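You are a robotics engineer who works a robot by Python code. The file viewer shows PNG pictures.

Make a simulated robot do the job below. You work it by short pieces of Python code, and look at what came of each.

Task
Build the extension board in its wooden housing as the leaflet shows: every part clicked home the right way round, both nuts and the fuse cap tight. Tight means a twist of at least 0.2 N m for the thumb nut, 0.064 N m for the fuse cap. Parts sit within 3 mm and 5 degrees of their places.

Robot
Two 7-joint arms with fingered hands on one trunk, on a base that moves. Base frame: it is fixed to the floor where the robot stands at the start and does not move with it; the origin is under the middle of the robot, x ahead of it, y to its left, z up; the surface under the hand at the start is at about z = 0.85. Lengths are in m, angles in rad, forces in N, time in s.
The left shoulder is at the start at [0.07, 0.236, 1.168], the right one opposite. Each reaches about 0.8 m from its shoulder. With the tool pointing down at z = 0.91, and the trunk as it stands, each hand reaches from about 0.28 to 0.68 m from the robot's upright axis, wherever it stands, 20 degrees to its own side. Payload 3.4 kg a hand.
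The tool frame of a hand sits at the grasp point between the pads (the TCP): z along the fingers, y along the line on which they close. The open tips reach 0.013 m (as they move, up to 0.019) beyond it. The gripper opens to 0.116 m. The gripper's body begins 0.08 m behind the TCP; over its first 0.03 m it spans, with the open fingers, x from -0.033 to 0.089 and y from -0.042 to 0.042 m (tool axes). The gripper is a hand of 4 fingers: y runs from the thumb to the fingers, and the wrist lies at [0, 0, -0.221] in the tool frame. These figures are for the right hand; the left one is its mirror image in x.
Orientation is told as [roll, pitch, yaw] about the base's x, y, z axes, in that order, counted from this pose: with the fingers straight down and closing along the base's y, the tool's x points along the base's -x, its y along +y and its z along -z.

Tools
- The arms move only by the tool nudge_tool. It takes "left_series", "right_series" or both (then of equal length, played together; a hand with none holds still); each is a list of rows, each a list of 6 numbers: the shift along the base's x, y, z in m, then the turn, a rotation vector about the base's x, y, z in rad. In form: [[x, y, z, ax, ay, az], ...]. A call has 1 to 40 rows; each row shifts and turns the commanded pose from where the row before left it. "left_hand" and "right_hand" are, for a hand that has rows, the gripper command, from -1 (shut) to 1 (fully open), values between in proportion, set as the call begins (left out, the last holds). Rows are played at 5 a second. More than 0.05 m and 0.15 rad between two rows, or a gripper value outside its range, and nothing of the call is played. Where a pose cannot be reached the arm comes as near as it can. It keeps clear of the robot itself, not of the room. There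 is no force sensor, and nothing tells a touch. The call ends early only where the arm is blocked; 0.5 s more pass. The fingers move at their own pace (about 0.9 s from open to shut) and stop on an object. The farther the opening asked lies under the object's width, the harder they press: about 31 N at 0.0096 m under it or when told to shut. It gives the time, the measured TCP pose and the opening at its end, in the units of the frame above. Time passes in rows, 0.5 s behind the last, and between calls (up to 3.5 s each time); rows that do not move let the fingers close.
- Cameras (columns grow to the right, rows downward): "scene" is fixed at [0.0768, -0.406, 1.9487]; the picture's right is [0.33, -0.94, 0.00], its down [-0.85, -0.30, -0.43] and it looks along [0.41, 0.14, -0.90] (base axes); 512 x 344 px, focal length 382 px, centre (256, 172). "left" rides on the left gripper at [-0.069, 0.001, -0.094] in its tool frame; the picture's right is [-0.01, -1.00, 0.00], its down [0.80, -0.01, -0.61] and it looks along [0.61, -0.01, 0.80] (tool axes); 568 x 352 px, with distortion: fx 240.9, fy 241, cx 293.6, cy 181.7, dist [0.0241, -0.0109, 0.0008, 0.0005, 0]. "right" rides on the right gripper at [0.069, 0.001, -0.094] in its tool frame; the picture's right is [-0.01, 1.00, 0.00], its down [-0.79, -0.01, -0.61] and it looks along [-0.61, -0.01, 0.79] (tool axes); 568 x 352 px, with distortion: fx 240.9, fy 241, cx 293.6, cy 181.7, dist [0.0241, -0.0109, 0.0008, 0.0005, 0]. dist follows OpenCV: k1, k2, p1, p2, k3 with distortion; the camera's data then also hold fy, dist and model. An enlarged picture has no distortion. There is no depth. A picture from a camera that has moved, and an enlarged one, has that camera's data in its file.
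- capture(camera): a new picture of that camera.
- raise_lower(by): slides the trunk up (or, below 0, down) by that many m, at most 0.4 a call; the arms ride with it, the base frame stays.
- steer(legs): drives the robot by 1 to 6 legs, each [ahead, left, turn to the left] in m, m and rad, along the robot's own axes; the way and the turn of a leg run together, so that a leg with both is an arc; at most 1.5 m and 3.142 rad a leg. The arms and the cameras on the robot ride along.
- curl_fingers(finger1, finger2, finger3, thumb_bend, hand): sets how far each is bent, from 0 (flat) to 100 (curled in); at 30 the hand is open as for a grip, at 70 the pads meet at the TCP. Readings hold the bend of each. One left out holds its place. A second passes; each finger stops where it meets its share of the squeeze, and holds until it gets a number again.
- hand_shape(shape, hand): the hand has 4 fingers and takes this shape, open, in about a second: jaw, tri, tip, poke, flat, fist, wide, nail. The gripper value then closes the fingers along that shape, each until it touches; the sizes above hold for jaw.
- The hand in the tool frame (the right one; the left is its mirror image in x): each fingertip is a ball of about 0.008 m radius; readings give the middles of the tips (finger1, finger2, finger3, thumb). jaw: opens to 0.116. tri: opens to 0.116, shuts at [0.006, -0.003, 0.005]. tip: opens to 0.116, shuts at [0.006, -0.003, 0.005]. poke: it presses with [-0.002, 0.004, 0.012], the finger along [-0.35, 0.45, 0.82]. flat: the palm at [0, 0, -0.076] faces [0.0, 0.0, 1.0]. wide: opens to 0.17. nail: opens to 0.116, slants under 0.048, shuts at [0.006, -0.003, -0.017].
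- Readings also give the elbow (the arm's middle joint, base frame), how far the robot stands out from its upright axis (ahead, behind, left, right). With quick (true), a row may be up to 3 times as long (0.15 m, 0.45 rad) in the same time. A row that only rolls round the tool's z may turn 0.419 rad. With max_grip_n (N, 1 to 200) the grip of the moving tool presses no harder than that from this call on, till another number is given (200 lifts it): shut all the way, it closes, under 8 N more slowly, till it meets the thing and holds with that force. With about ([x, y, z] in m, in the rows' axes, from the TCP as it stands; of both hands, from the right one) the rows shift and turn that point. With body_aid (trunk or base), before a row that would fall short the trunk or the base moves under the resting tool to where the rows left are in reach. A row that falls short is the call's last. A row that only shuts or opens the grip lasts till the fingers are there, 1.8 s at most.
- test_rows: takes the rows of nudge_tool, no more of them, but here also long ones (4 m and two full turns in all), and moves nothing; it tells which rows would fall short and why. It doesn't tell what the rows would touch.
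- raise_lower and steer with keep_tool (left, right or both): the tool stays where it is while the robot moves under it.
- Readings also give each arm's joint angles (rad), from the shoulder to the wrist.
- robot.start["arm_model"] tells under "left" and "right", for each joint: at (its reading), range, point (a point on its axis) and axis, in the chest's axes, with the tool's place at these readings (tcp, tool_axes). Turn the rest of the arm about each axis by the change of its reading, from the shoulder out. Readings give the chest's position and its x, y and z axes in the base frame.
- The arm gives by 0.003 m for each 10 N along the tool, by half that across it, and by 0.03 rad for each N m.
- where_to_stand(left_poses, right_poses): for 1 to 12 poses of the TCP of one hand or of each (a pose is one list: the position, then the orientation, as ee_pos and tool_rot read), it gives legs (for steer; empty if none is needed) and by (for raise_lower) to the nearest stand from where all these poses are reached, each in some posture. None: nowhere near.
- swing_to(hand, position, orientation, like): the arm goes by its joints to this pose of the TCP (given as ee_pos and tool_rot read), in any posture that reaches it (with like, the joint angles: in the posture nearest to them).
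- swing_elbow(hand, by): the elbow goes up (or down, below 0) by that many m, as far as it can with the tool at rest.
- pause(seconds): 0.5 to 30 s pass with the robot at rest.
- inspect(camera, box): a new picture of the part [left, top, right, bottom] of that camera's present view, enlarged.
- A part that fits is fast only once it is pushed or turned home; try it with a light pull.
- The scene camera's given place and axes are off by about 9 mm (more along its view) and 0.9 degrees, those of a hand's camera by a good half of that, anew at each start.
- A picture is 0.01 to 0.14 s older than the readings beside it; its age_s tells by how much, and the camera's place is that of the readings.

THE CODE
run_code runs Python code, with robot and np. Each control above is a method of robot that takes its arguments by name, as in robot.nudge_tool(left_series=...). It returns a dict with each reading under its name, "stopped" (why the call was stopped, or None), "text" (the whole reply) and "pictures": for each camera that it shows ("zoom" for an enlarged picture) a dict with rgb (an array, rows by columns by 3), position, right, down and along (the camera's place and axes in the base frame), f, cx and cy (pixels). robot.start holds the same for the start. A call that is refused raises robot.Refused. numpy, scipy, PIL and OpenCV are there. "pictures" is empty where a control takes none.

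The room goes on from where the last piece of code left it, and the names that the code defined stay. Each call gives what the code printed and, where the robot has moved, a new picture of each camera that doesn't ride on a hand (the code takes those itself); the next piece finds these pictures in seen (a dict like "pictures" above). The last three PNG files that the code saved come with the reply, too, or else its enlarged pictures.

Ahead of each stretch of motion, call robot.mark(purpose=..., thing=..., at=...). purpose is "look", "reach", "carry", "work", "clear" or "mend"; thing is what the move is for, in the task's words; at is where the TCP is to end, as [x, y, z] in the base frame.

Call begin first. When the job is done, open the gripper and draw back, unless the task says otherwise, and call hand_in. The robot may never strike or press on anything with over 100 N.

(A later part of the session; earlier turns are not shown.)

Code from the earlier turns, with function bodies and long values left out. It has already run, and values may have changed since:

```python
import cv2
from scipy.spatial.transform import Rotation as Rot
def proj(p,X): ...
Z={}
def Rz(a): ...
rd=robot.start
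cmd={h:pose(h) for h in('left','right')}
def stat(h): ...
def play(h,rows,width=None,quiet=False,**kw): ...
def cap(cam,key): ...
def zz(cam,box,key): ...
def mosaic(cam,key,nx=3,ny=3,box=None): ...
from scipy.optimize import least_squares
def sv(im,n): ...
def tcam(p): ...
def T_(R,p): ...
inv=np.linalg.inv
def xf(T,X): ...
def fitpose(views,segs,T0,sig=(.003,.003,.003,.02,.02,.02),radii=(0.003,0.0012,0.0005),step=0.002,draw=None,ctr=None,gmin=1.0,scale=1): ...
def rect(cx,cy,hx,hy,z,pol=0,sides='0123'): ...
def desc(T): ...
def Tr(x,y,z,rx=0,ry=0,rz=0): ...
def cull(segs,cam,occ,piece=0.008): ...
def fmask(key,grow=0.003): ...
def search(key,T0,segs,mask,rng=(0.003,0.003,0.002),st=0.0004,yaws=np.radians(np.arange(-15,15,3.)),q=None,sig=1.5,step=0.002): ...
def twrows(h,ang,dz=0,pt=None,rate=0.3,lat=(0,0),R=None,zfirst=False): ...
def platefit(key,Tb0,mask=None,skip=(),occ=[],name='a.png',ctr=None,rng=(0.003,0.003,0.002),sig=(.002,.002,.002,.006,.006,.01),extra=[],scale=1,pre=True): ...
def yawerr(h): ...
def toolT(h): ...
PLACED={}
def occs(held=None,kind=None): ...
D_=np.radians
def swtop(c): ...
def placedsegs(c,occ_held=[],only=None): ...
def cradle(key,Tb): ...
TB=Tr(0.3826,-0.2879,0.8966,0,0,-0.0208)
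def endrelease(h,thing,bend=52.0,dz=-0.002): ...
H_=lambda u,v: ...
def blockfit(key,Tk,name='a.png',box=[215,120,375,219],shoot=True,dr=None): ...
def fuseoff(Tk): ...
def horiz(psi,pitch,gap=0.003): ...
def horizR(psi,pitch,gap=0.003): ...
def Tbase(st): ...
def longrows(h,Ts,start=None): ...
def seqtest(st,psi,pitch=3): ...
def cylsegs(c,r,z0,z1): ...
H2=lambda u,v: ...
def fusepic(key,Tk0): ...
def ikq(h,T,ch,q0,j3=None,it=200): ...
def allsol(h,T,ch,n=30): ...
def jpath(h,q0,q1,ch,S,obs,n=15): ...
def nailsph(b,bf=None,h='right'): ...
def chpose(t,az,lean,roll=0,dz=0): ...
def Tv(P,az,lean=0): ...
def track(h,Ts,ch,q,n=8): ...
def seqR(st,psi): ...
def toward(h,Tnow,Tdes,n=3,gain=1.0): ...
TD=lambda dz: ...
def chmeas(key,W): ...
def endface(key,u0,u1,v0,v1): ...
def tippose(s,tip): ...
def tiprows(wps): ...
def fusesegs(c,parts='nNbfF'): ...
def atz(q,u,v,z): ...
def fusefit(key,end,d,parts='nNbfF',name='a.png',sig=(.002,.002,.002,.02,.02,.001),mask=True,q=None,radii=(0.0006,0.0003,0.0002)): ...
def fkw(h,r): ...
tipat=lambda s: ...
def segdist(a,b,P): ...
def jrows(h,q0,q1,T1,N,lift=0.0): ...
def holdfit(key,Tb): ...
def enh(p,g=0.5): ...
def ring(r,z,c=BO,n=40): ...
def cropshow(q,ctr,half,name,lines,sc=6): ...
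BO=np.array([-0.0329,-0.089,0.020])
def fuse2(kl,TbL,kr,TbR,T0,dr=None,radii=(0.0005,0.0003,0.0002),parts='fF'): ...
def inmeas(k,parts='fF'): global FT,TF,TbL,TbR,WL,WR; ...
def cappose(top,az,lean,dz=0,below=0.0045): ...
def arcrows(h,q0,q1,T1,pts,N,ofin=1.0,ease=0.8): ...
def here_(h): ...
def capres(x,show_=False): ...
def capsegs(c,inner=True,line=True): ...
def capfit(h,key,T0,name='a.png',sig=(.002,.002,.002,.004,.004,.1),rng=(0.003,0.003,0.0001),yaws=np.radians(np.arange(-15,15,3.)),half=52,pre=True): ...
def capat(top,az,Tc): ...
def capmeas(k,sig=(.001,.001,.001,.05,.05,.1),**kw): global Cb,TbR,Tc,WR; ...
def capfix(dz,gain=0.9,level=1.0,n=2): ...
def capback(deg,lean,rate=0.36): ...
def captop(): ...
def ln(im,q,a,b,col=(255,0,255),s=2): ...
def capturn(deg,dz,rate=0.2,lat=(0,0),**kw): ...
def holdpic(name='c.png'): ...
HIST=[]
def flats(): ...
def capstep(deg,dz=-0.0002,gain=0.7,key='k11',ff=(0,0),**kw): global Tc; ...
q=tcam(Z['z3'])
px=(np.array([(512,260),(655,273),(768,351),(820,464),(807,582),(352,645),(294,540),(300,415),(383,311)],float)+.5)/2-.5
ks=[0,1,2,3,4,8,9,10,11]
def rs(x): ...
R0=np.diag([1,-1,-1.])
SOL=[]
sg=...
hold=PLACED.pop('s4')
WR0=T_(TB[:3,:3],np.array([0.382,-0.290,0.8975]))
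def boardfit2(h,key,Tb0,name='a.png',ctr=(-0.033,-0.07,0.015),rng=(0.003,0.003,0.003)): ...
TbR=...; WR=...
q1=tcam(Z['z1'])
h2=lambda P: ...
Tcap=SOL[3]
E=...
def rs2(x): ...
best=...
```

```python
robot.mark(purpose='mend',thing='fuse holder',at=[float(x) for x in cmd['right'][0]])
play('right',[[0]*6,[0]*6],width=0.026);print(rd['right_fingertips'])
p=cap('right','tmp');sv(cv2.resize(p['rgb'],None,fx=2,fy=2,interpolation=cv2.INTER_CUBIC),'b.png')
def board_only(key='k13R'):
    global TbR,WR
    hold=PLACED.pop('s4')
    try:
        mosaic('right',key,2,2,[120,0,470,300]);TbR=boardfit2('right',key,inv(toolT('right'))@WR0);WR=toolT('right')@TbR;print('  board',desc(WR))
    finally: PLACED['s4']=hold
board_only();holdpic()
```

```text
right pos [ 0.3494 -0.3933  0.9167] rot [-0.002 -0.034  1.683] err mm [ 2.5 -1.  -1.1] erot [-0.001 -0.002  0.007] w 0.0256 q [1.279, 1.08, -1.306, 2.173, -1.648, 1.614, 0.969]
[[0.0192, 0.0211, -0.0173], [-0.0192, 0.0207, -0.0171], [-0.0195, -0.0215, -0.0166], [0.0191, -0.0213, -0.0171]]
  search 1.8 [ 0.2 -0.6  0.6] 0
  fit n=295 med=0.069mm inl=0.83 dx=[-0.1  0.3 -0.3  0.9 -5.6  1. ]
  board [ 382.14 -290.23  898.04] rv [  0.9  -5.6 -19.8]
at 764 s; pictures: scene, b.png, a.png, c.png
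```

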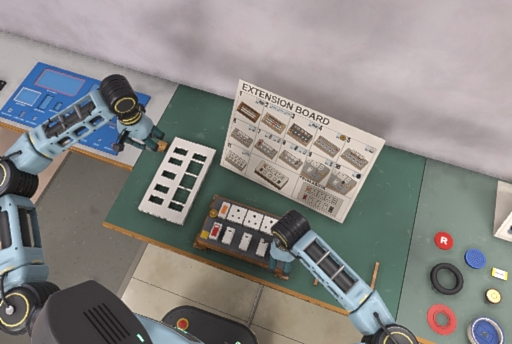

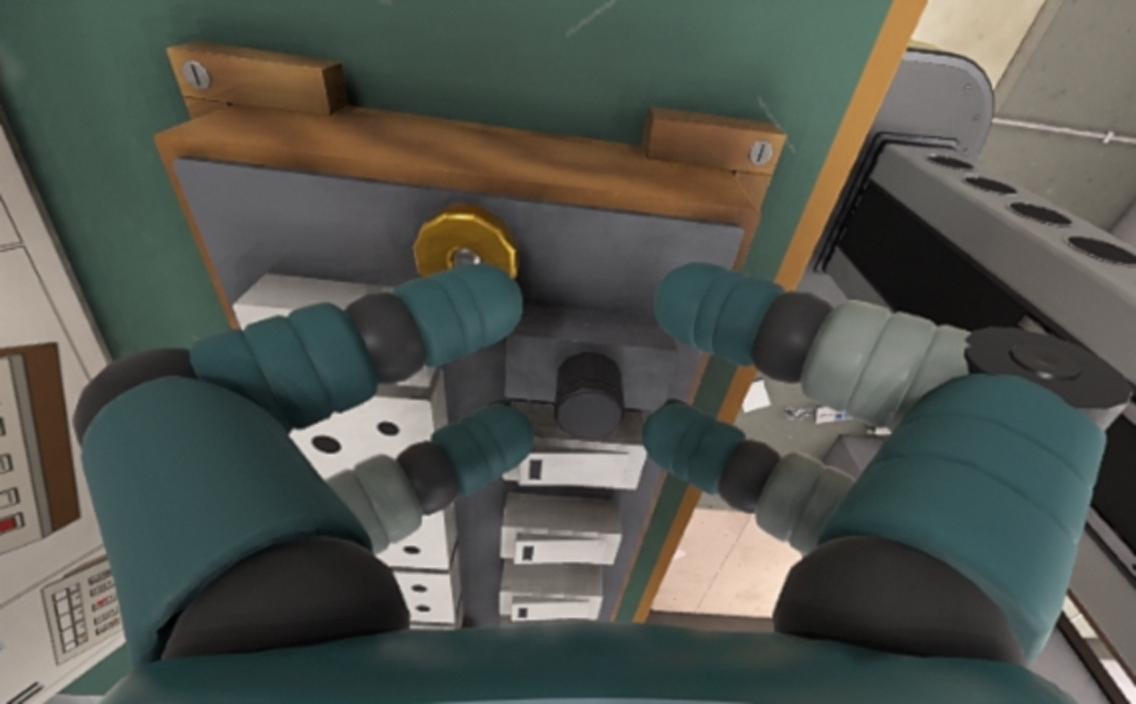

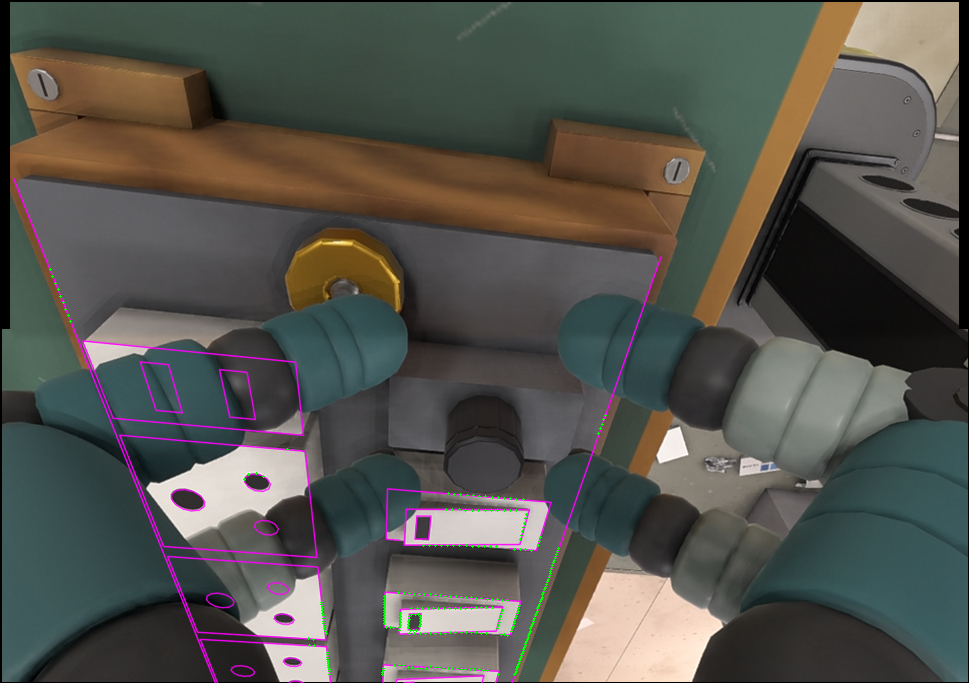

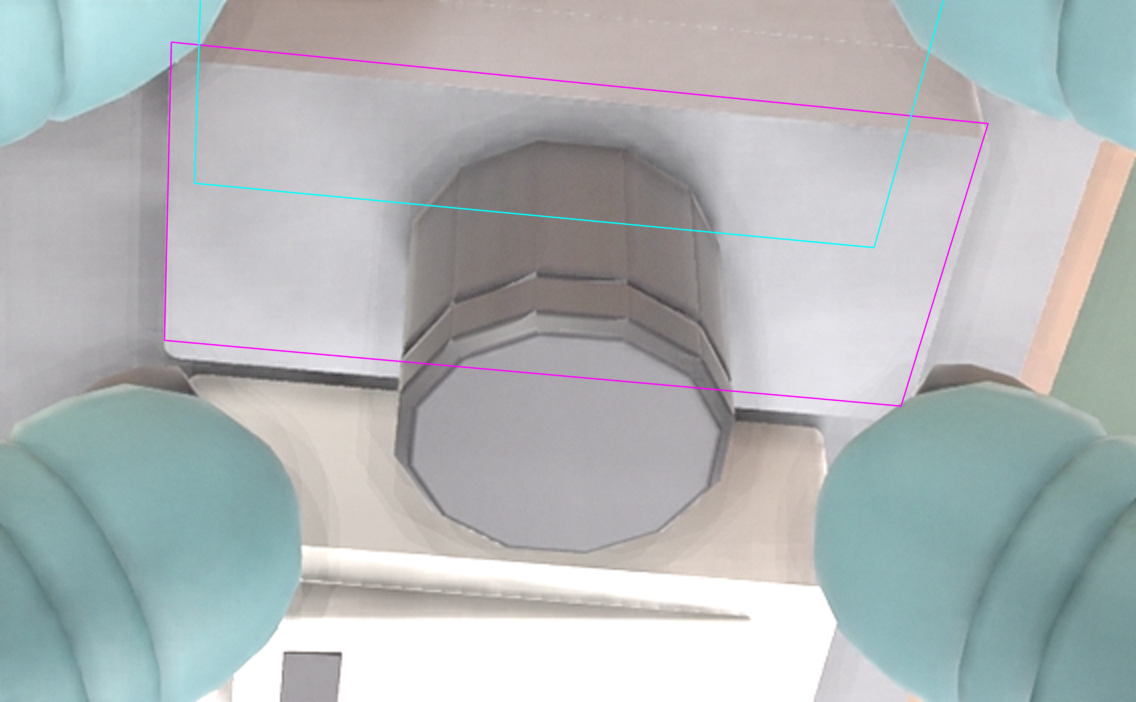

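```python
Tc=T_(HIST[2][1][:3,:3],np.array([-0.0178,-0.0006,-0.0105]))
Tc=capfit('right','k12',Tc,rng=(0.003,0.0015,0.0001),sig=(.002,.002,.002,.02,.02,.1),name='b.png')
Tc=capfit('right','k12',Tc,sig=(.002,.002,.002,.02,.02,.1),name='b.png',pre=False)
Cb=inv(TbR)@Tc;print('cap bottom - bore',np.round((xf(Cb,[0,0,-0.015])-BO)*1000,2),'axis',np.round(Cb[:3,2],3));captop()
def holdfit(name='c.png'):
    Th0=TbR@PLACED['s4'][1];p=cap('right','tmp');uv=proj(tcam(p),xf(Th0,[0,0,-0.004]))[0]
    zz('right',[uv[0]-68,uv[1]-45,uv[0]+68,uv[1]+45],'hz');Z['hz']['rgb']=enh(Z['hz'],0.6)['rgb'];q=tcam(Z['hz']);m=fmask('hz',0.0005)
    c=xf(inv(Th0),q['position']);segs=rect(0,0,0.0225,0.011,0)
    for sx,sy in((1,0),(-1,0),(0,1),(0,-1)):
        if sx*c[0]+sy*c[1]>(0.0225 if sx else 0.011)+0.015:
            segs.append(((sx*0.0225,-0.011,-0.015),(sx*0.0225,0.011,-0.015),0) if sx else ((-0.0225,sy*0.011,-0.015),(0.0225,sy*0.011,-0.015),0))
    segs=cull(segs,c,[(np.eye(4),(-0.0095,-0.0095,0.0005),(0.0095,0.0095,0.017))],piece=0.003);dr={}
    Th=search('hz',Th0,segs,m,(0.0012,0.0012,0.0001),st=0.0002,yaws=[-0.01,0,0.01],step=0.001,sig=1.0)
    Th=fitpose([('hz',q,m)],segs,Th,sig=(.001,.001,.001,.02,.02,.02),radii=(0.0005,0.0003,0.0002),step=0.0007,draw=dr,scale=2,gmin=0.5);sv(dr['hz'],name)
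    print('  holder vs place',desc(inv(Th0)@Th),' cap top in holder',np.round(xf(inv(Th),Tc[:3,3])*1000,2));return Th
Th=holdfit()
```

```text
search 1.57 [0.4 0.1 0.1] -9
  fit n=182 med=0.048mm inl=1.00 dx=[  1.3  -0.2   1.4 -25.7  -5.1  32.6]
  cap top in tool [-16.22  -0.68 -12.1 ] axis [-0.061  0.026 -0.998] world [ 347.2 -378.5  929.8]
  fit n=183 med=0.050mm inl=1.00 dx=[  0.1  -0.    0.1 -16.7   4.8  14.2]
  cap top in tool [-16.1   -0.65 -12.26] axis [-0.059  0.009 -0.998] world [ 347.2 -378.6  930. ]
cap bottom - bore [ 0.03 -0.4  -2.8 ] axis [-0.007  0.024  1.   ]
  top over collar 12.17  (side miss 0.08)  flats in tool 20.3  in board 17.2
  search 1.56 [0.  1.  0.1] 0
  fit n=196 med=0.016mm inl=1.00 dx=[-0.1 -0.9  1.2  1.7  1.6  2.3]
  holder vs place [-0.11  0.08  1.33] rv [1.7 1.6 2.3]  cap top in holder [ 0.01 -0.09 15.87]
at 764 s; pictures: b.png, c.png
```

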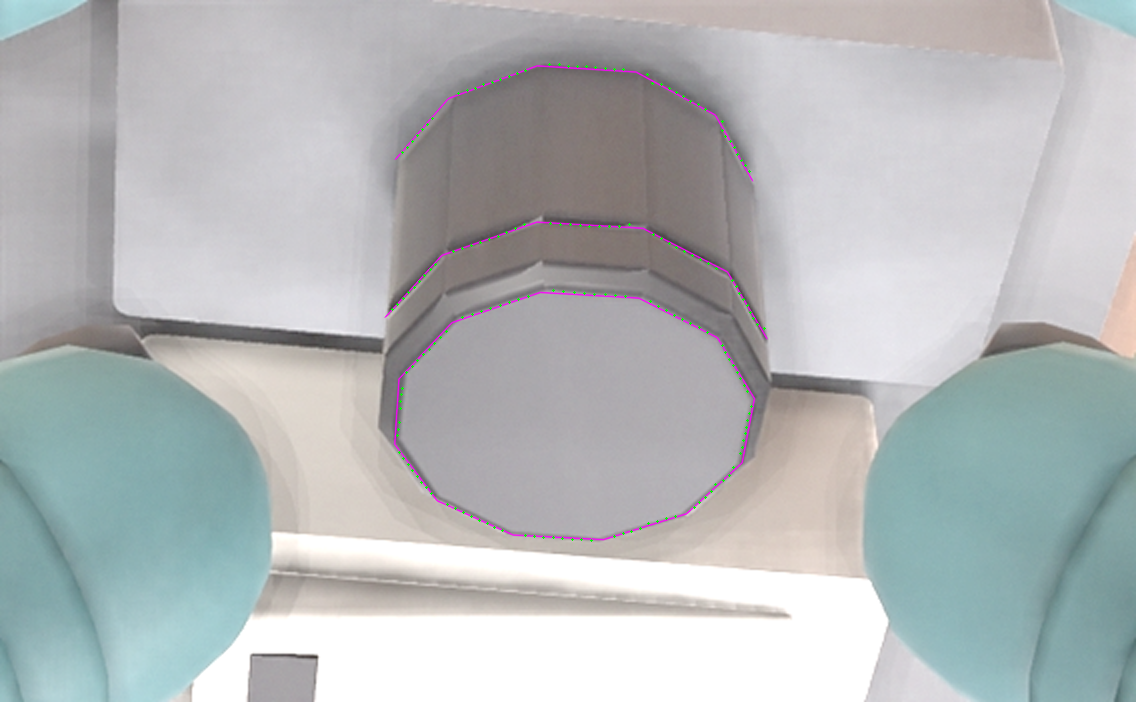

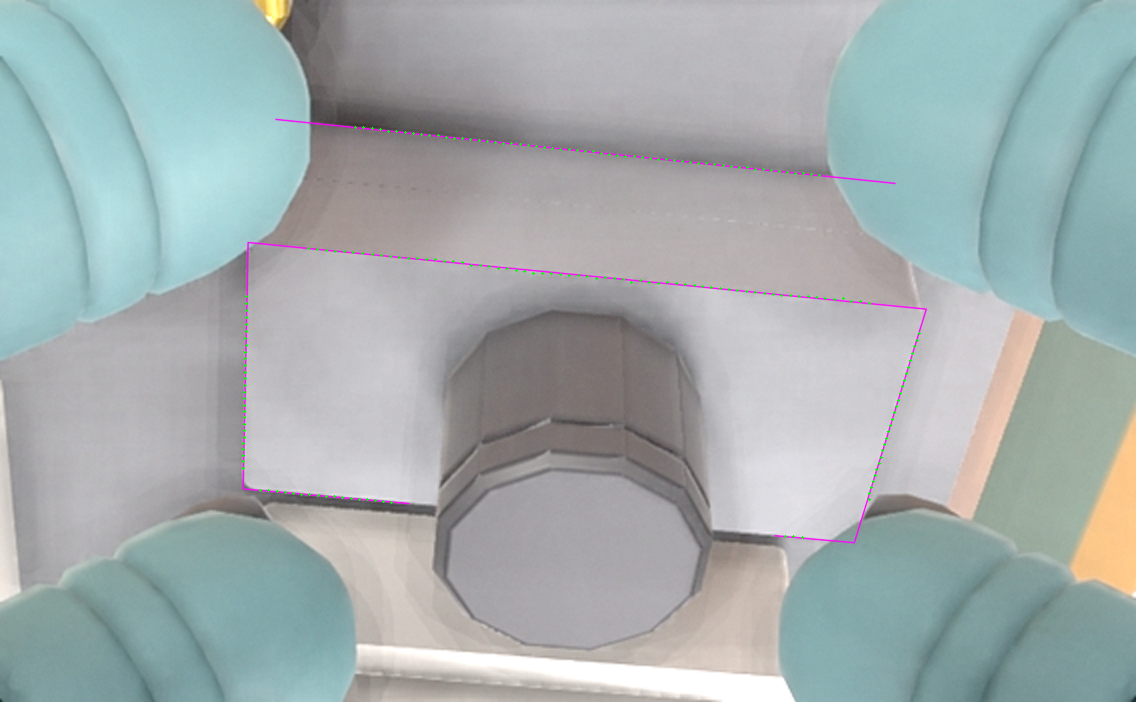

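```python
P,R=cmd['right'];R1=Rz(D_(-5.3))@R
c=P+R@Tc[:3,3];P1=c-R1@np.array([-0.0192,-0.0002,-0.0100]);d=P1-P;print(d)
robot.mark(purpose='mend',thing='fuse holder',at=[float(x) for x in P1])
play('right',[[float(x) for x in np.r_[d,0,0,D_(-5.3)]]],width=0.022)
Tc[:3,3]=[-0.0192,-0.0002,-0.0100];Tc=Tc@Tr(0,0,0,0,0,D_(5.3))
def meas2(pre=True):
    global Tc,Cb,Th
    if pre: Tc=capfit('right','k12',Tc,rng=(0.003,0.0012,0.0001),sig=(.002,.002,.002,.02,.02,.1),name='b.png')
    Tc=capfit('right','k12',Tc,sig=(.002,.002,.002,.02,.02,.1),name='b.png',pre=False)
    board_only();Cb=inv(TbR)@Tc;print('cap bottom - bore',np.round((xf(Cb,[0,0,-0.015])-BO)*1000,2),'axis',np.round(Cb[:3,2],3));captop();Th=holdfit()
meas2()
```

```text
[-0.001  -0.0032  0.0021]
right pos [ 0.3476 -0.3964  0.9186] rot [-0.006 -0.03   1.586] err mm [ 1.7 -0.9 -1.3] erot [-0.005 -0.006  0.003] w 0.021 q [1.312, 1.101, -1.335, 2.189, -1.639, 1.6, 1.065]
  search 1.68 [0.6 0.6 0.1] -3
  fit n=180 med=0.047mm inl=1.00 dx=[-0.1  0.1 -0.1 -9.5  6.1 47.5]
  cap top in tool [-18.92  -1.03 -10.01] axis [-0.055 -0.002 -0.998] world [ 346.9 -378.   929.8]
  fit n=182 med=0.048mm inl=1.00 dx=[-0.   0.  -0.1 -1.3 -1.  -5.4]
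  cap top in tool [-18.94  -1.04  -9.96] axis [-0.056 -0.003 -0.998] world [ 346.9 -378.   929.7]
  search 1.85 [ 0.2  0.6 -0.2] 0
  fit n=310 med=0.066mm inl=0.88 dx=[-0.4 -0.4  0.4 -1.4 -4.5 -0.3]
  board [ 381.91 -289.86  897.72] rv [ -1.4  -4.5 -21.1]
cap bottom - bore [-0.13 -0.26 -2.98] axis [0.    0.024 1.   ]
  top over collar 12.11  (side miss 0.12)  flats in tool 15.6  in board 16.4
  search 1.52 [0.  1.  0.1] 0
  fit n=158 med=0.021mm inl=0.99 dx=[-0.1 -0.8  1.   2.2 -0.8  2.5]
  holder vs place [-0.11  0.24  1.14] rv [ 2.2 -0.8  2.5]  cap top in holder [-0.   -0.11 15.88]
at 765 s; pictures: scene, b.png, a.png, c.png
```

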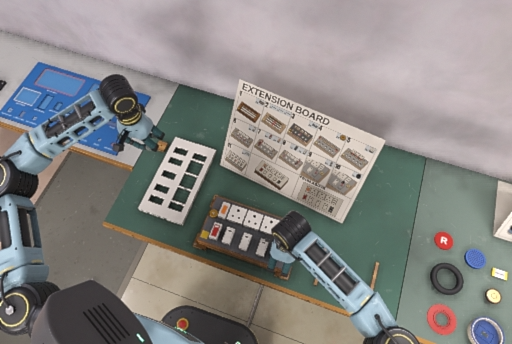

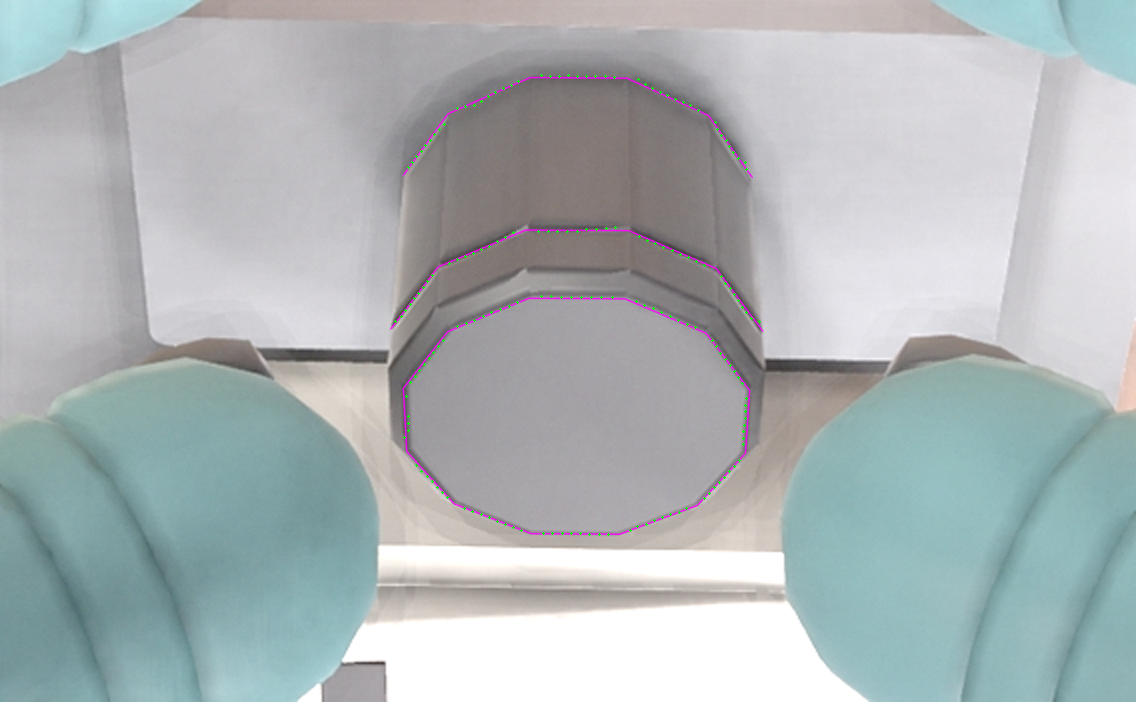

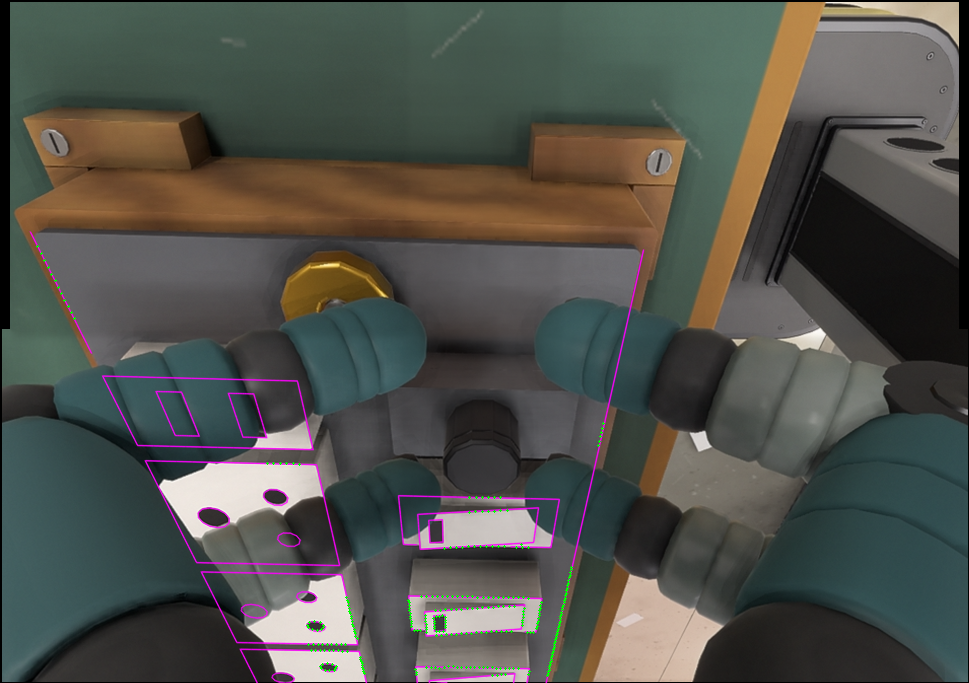

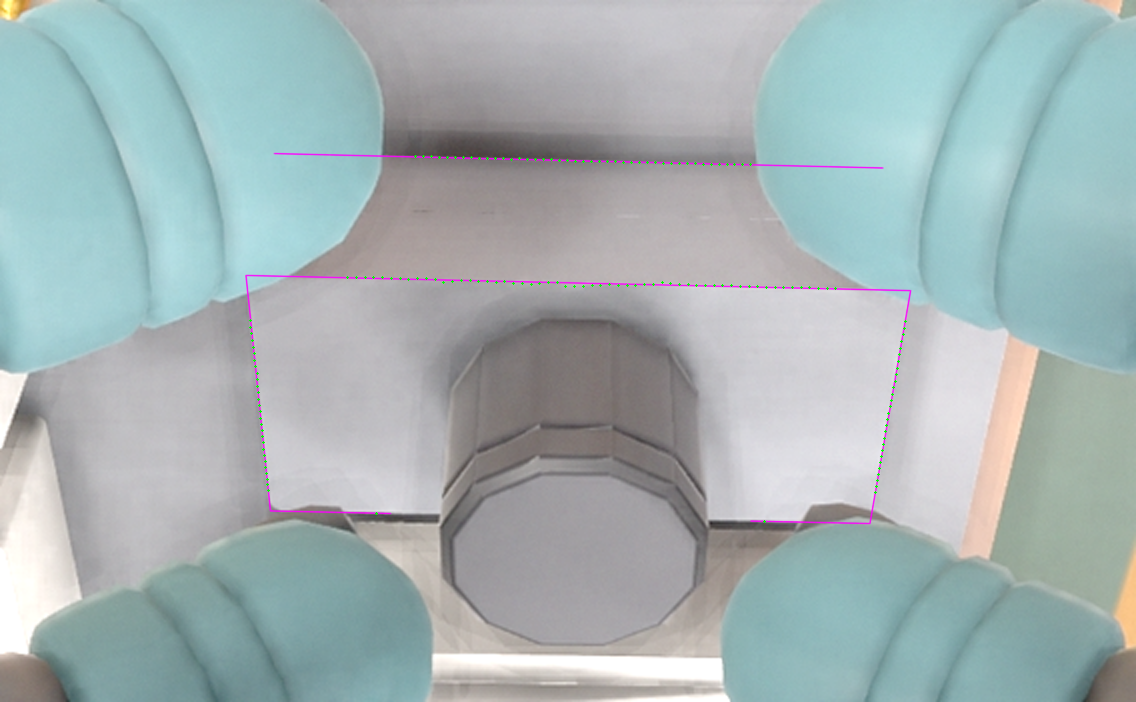

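```python
P,R=cmd['right'];d=R@np.array([0,-0.0007,0])
robot.mark(purpose='mend',thing='fuse holder',at=[float(x) for x in P+[0,0,-0.004]])
play('right',[[float(x) for x in d]+[0,0,0],[0]*6,[0]*6],width=0.0,max_grip_n=22);print(rd['right_fingertips'])
play('right',[[0,0,-0.002,0,0,0]]*2);print(rd['right_fingertips'])
meas2()
```

```text
right pos [ 0.348 -0.395  0.92 ] rot [-0.003 -0.031  1.587] err mm [1.4 0.5 0.1] erot [-0.004 -0.003  0.004] w 0.0004 q [1.314, 1.096, -1.333, 2.183, -1.637, 1.602, 1.066]
[[0.0183, 0.005, -0.0184], [-0.019, 0.011, -0.0156], [-0.0198, -0.0128, -0.0161], [0.0193, -0.0053, -0.0192]]
right pos [ 0.3488 -0.3968  0.9187] rot [-0.005 -0.035  1.583] err mm [ 2.2 -1.3  2.8] erot [ 0.    -0.005 -0.   ] w 0.0003 q [1.309, 1.1, -1.333, 2.183, -1.639, 1.595, 1.063]
[[0.0183, 0.005, -0.0184], [-0.019, 0.011, -0.0156], [-0.0185, -0.0111, -0.0157], [0.0193, -0.0055, -0.0193]]
  search 1.78 [ 1.2 -0.8 -0.1] 0
  fit n=99 med=0.032mm inl=1.00 dx=[-0.3  0.1 -0.2 -9.3  6.2  3.3]
  cap top in tool [-17.85  -0.6   -9.71] axis [-0.053 -0.014 -0.999] world [ 347.3 -379.6  929. ]
  fit n=98 med=0.033mm inl=1.00 dx=[ 0.  -0.   0.  -0.   0.6 -0.9]
  cap top in tool [-17.85  -0.59  -9.73] axis [-0.052 -0.014 -0.999] world [ 347.3 -379.6  929.1]
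  search 1.84 [ 0.2 -1.4  0.2] 0
  fit n=277 med=0.064mm inl=0.89 dx=[-0.4  0.6 -0.  -2.4 -3.4 -1.2]
  board [ 381.88 -290.89  897.64] rv [ -2.4  -3.4 -22. ]
cap bottom - bore [ 0.2  -0.74 -3.68] axis [0.011 0.014 1.   ]
  top over collar 10.78  (side miss 0.35)  flats in tool 15.5  in board 16.5
  search 1.72 [ 0.4  0.2 -0.1] 0
  fit n=33 med=0.009mm inl=1.00 dx=[ 0.   0.2 -0.2 -1.6 -2.1  6.3]
  holder vs place [ 0.41  0.41 -0.26] rv [-1.6 -2.1  6.3]  cap top in holder [-0.01 -0.97 16.58]
at 768 s; pictures: scene, b.png, a.png, c.png
```

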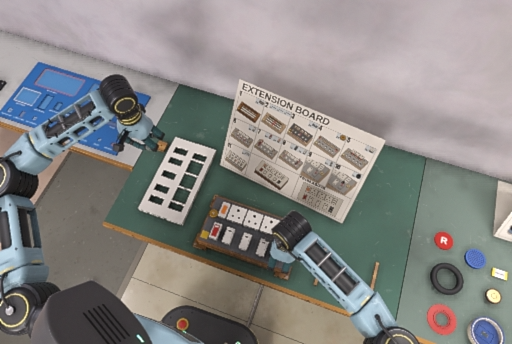

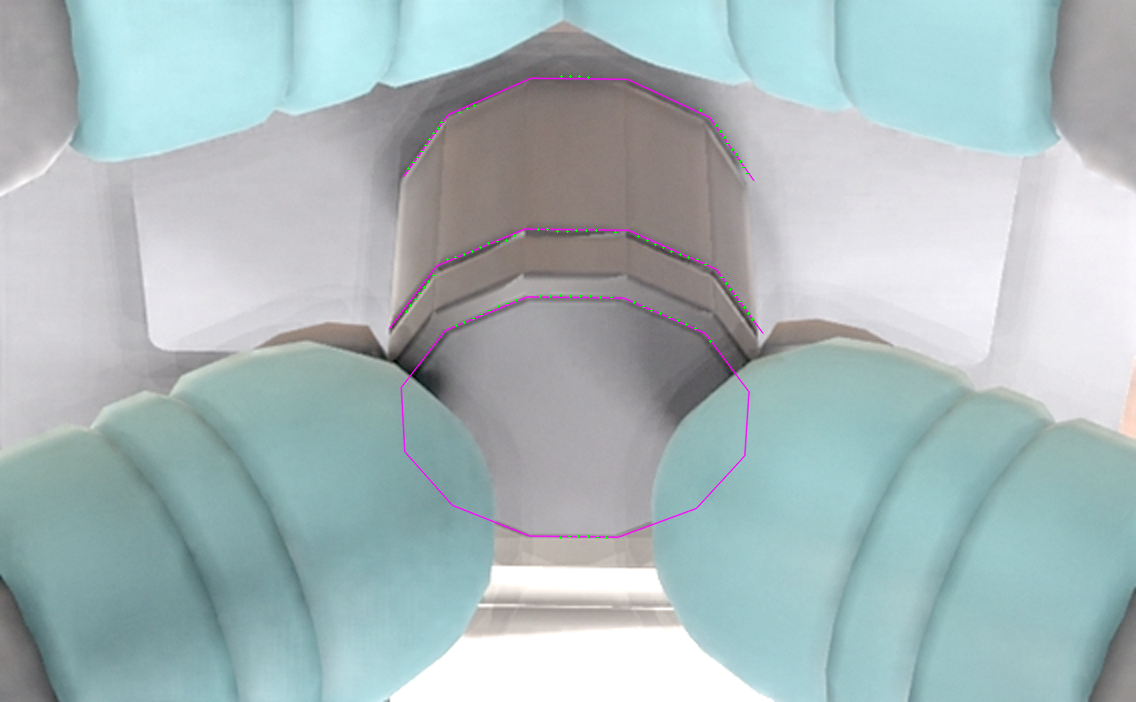

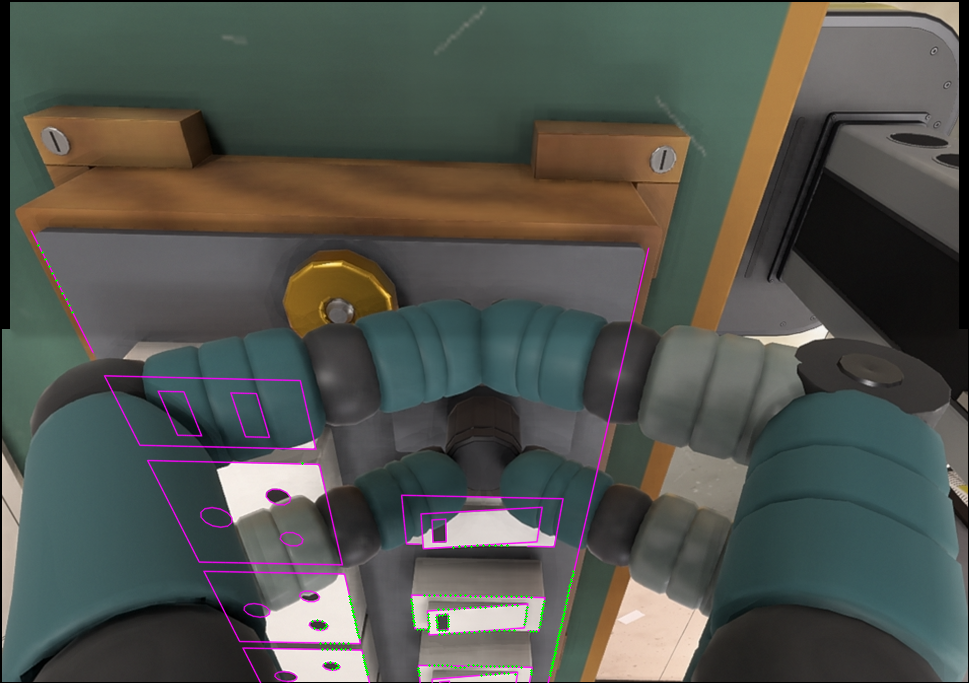

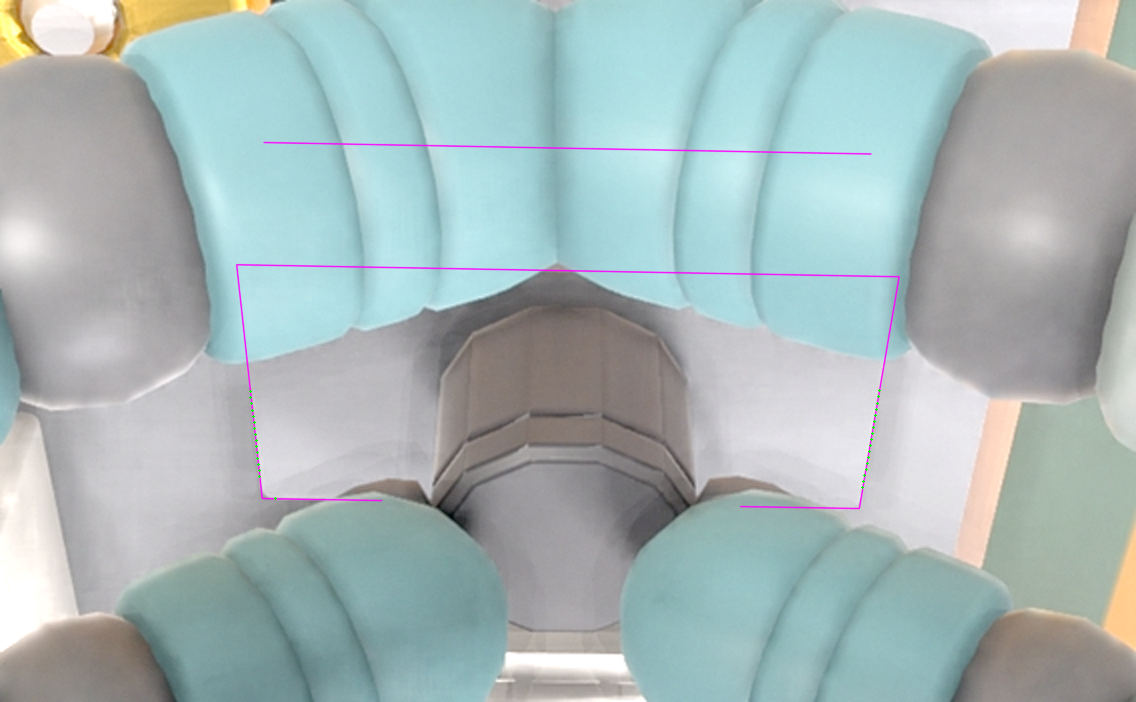

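```python
P,R=cmd['right'];robot.mark(purpose='mend',thing='fuse holder',at=[float(x) for x in P+[0,0,-0.0045]])
play('right',[[0,0.0003,-0.00225,0,0,0]]*2+[[0]*6]);print(rd['right_fingertips'])
meas2()
```

```text
right pos [ 0.3489 -0.3967  0.9183] rot [-0.009 -0.04   1.582] err mm [ 2.3 -1.8  6.9] erot [ 0.005 -0.009 -0.001] w 0.0006 q [1.307, 1.1, -1.333, 2.182, -1.641, 1.59, 1.061]
[[0.0183, 0.005, -0.0184], [-0.019, 0.011, -0.0156], [-0.0177, -0.0103, -0.0174], [0.0193, -0.0055, -0.0193]]
  search 1.81 [-0.2  0.  -0.1] 3
  fit n=100 med=0.032mm inl=1.00 dx=[  0.2  -0.1   0.3  -3.2  -1.4 -40.7]
  cap top in tool [-17.87  -0.53  -9.98] axis [-0.054 -0.016 -0.998] world [ 347.  -379.5  929.3]
  fit n=99 med=0.047mm inl=1.00 dx=[  0.1  -0.    0.1  -0.1  -2.  -11.3]
  cap top in tool [-17.78  -0.53 -10.06] axis [-0.056 -0.016 -0.998] world [ 347.  -379.5  929.4]
  search 1.87 [-0.2 -0.2  0.2] 0
  fit n=279 med=0.066mm inl=0.88 dx=[-0.3 -0.5  0.3 -1.3 -4.2 -1.4]
  board [ 381.65 -290.77  898.07] rv [ -1.3  -4.2 -22.2]
cap bottom - bore [ 0.19 -0.78 -3.68] axis [0.011 0.015 1.   ]
  top over collar 10.76  (side miss 0.34)  flats in tool 15.5  in board 16.5
  search 1.72 [ 0.4  0.2 -0.1] 0
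  fit n=38 med=0.009mm inl=1.00 dx=[-0.   0.3 -0.2 -0.5 -1.9  5.2]
  holder vs place [ 0.39  0.48 -0.28] rv [-0.5 -1.9  5.2]  cap top in holder [-0.   -1.05 16.59]
at 768 s; pictures: scene, b.png, a.png, c.png
```

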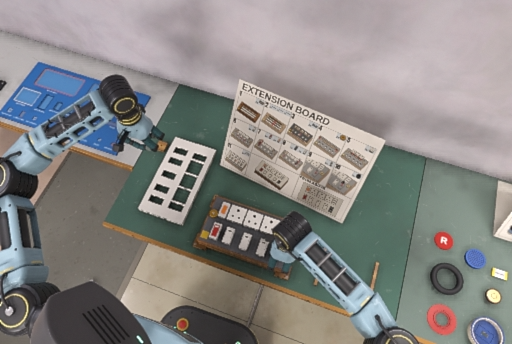

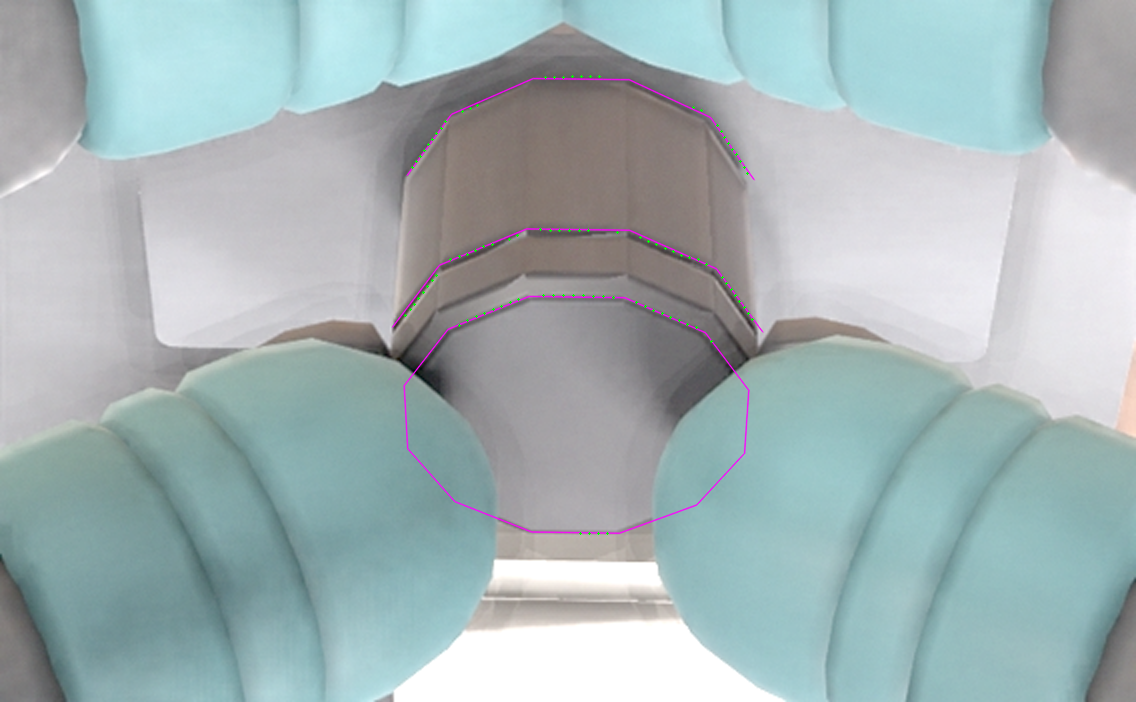

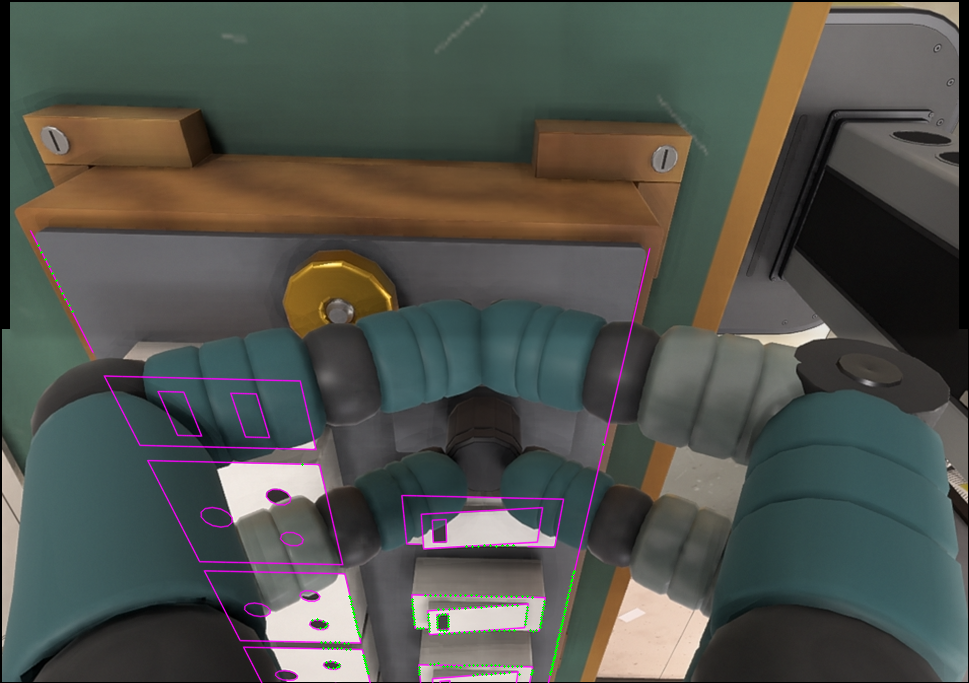

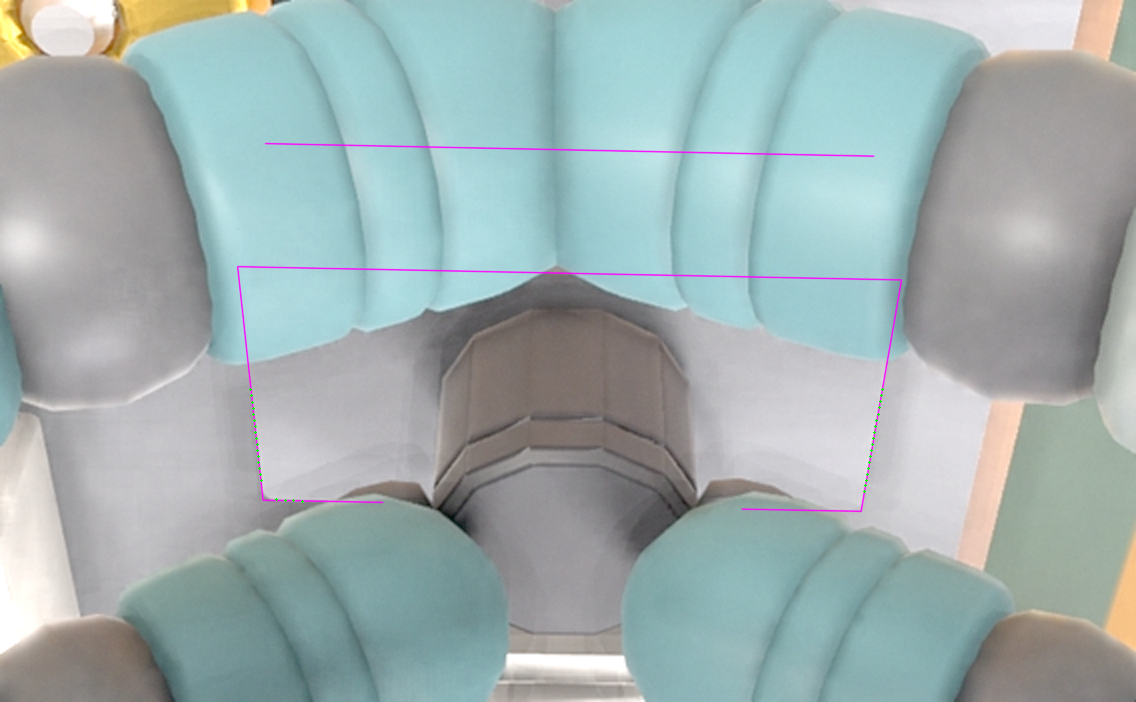

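```python
def tight(deg,dz=0,lat=(0,0),**kw):
    P=cmd['right'][0];rows=twrows('right',-D_(deg),dz=dz,pt=np.array([-0.0184,-0.0004,-0.0095]),rate=0.11,lat=lat)
    robot.mark(purpose='work',thing='fuse cap',at=[float(x) for x in P+np.sum(rows,0)[:3]])
    play('right',rows,**kw);print(rd['right_fingertips'],'yaw lag',round(yawerr('right'),4));meas2()
tight(12,dz=0.0035,max_grip_n=28)
```

```text
right pos [ 0.3445 -0.3943  0.9182] rot [-0.009 -0.039  1.391] err mm [1.7 0.2 3.3] erot [ 0.002 -0.01   0.017] w 0.0006 q [1.299, 1.11, -1.325, 2.204, -1.648, 1.592, 1.265]
[[0.0192, 0.0044, -0.0198], [-0.0192, 0.0118, -0.0167], [-0.0184, -0.0114, -0.0169], [0.0184, -0.005, -0.0199]] yaw lag 0.0179
  search 1.8 [ 1.2 -0.4  0.1] 12
  fit n=93 med=0.031mm inl=1.00 dx=[  0.1   0.    0.1   3.4   1.8 -36.2]
  cap top in tool [-16.47  -0.53 -10.32] axis [-0.053 -0.014 -0.998] world [ 346.6 -379.1  929.1]
  fit n=94 med=0.030mm inl=1.00 dx=[-0.1  0.  -0.1  0.2  0.2 -3.9]
  cap top in tool [-16.53  -0.53 -10.26] axis [-0.053 -0.014 -0.999] world [ 346.6 -379.   929. ]
  search 1.88 [-0.2  0.6 -0.6] 0
  fit n=323 med=0.063mm inl=0.87 dx=[-0.3 -0.4  0.5 -4.5 -4.4 -1.1]
  board [ 381.68 -289.9   897.2 ] rv [ -4.5  -4.4 -21.9]
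cap bottom - bore [-0.22 -1.12 -3.41] axis [0.012 0.008 1.   ]
  top over collar 10.61  (side miss 0.13)  flats in tool 5.8  in board 15.2
  search 1.64 [ 0.2  0.2 -0.1] -1
  fit n=43 med=0.011mm inl=0.98 dx=[ 0.1  0.  -0.2  0.1  8.3 -9.4]
  holder vs place [ 0.27  0.24 -0.25] rv [  0.2   8.3 -19.4]  cap top in holder [-0.42 -1.25 16.83]
at 769 s; pictures: scene, b.png, a.png, c.png
```

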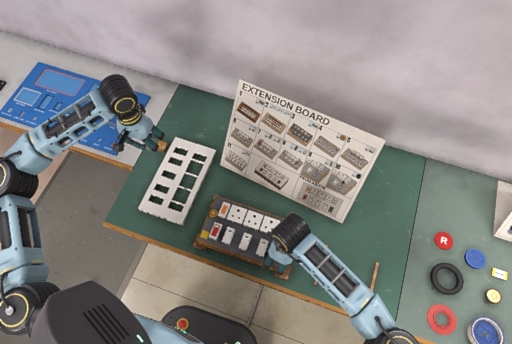

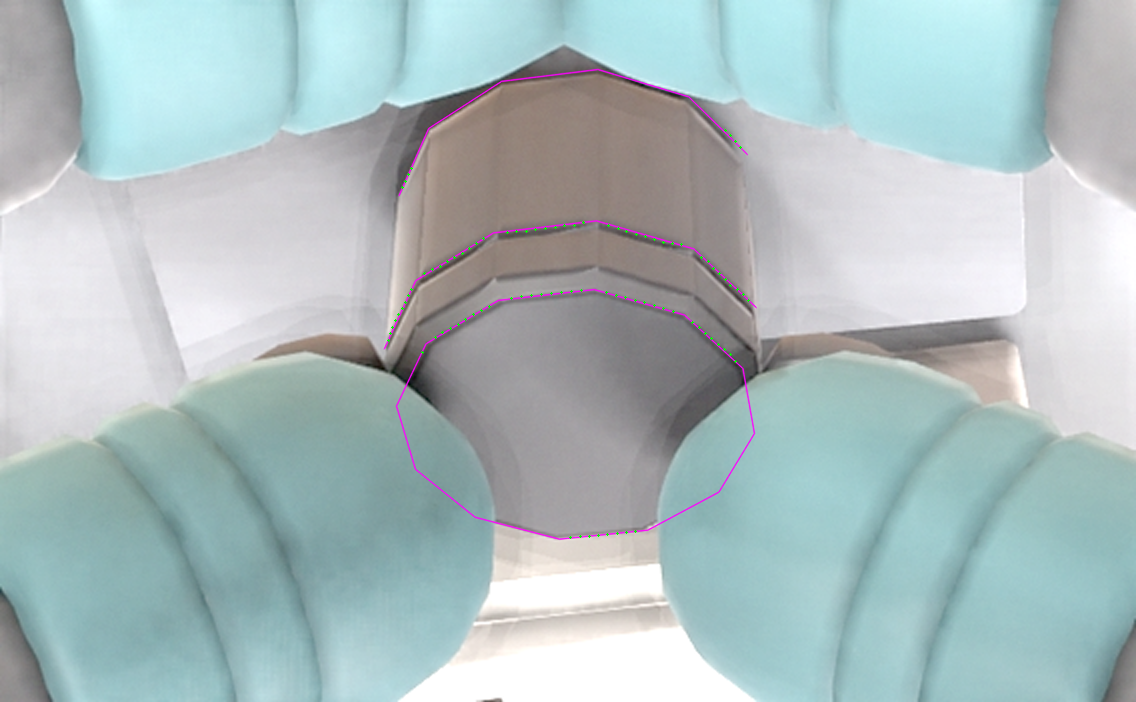

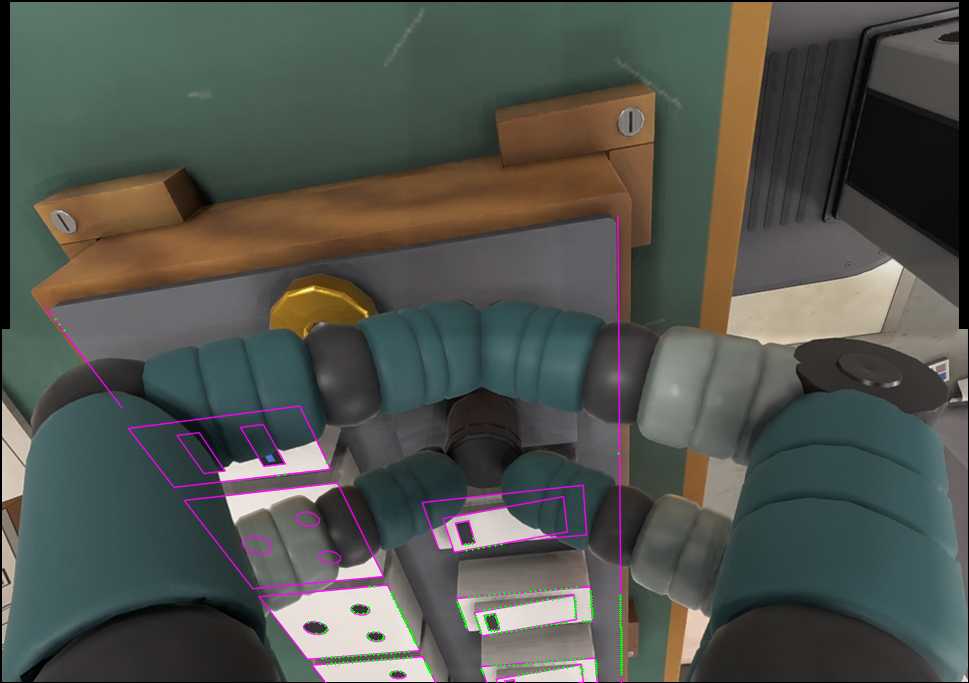

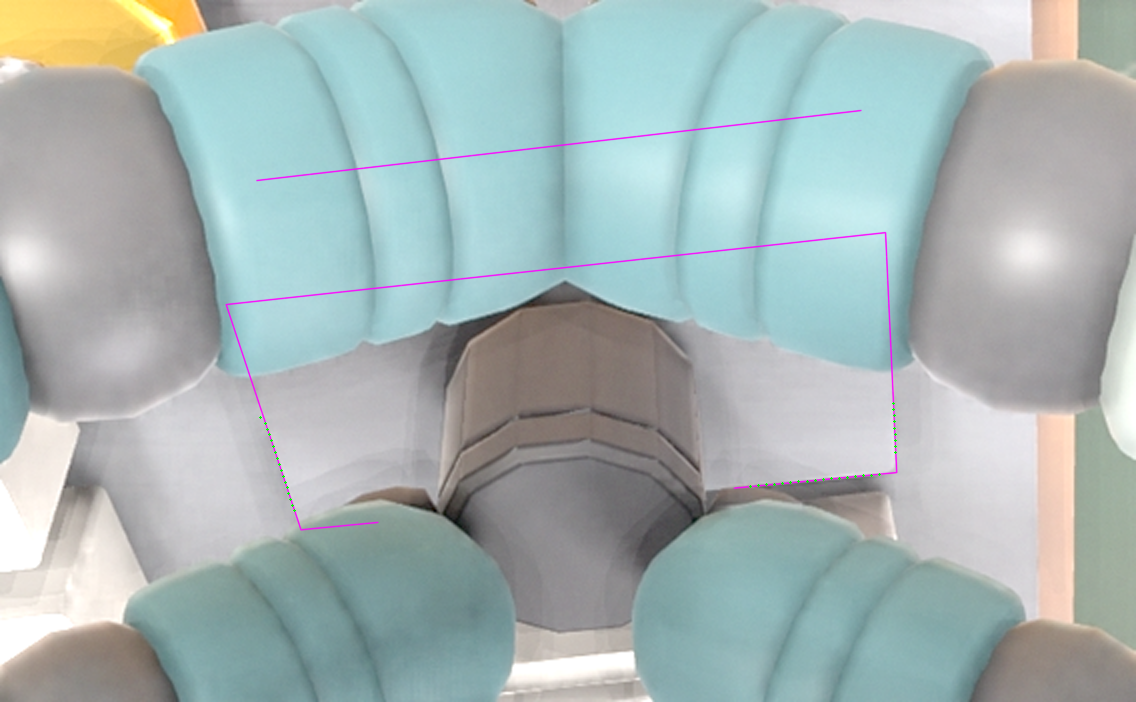

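```python
tight(2,dz=0.003)
```

```text
right pos [ 0.3437 -0.3947  0.9191] rot [ 0.    -0.036  1.353] err mm [ 1.5 -0.4  1.2] erot [ 0.001 -0.     0.014] w 0.0005 q [1.299, 1.108, -1.323, 2.206, -1.644, 1.597, 1.306]
[[0.0192, 0.0044, -0.0198], [-0.0192, 0.0118, -0.0167], [-0.0184, -0.0114, -0.0169], [0.0184, -0.005, -0.0199]] yaw lag 0.0148
  search 1.82 [ 0.2  0.  -0.1] 3
  fit n=92 med=0.024mm inl=1.00 dx=[-0.2  0.  -0.1  8.1  3.8 -6.1]
  cap top in tool [-16.51  -0.52 -10.06] axis [-0.046 -0.008 -0.999] world [ 347.1 -380.4  928.5]
  fit n=94 med=0.022mm inl=1.00 dx=[-0.2  0.1 -0.3  5.9  3.1 -3.2]
  cap top in tool [-16.76  -0.53  -9.79] axis [-0.04  -0.004 -0.999] world [ 347.2 -380.2  928.3]
  search 1.9 [ 0.2 -0.6 -1. ] 0
  fit n=326 med=0.058mm inl=0.87 dx=[-0.1 -0.5  0.4 -3.7 -1.4 -0.9]
  board [ 382.15 -291.23  896.66] rv [ -3.7  -1.4 -21.7]
cap bottom - bore [-0.19 -0.79 -3.68] axis [0.006 0.    1.   ]
  top over collar 10.53  (side miss 0.05)  flats in tool 3.3  in board 15.5
  search 1.57 [ 0.2  0.4 -0.1] -1
  fit n=41 med=0.007mm inl=0.98 dx=[ -0.   -0.1  -0.2   1.3   5.1 -11. ]
  holder vs place [ 0.18  0.34 -0.31] rv [  1.3   5.1 -21. ]  cap top in holder [-0.34 -1.11 16.63]
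at 770 s; pictures: scene, b.png, a.png, c.png
```

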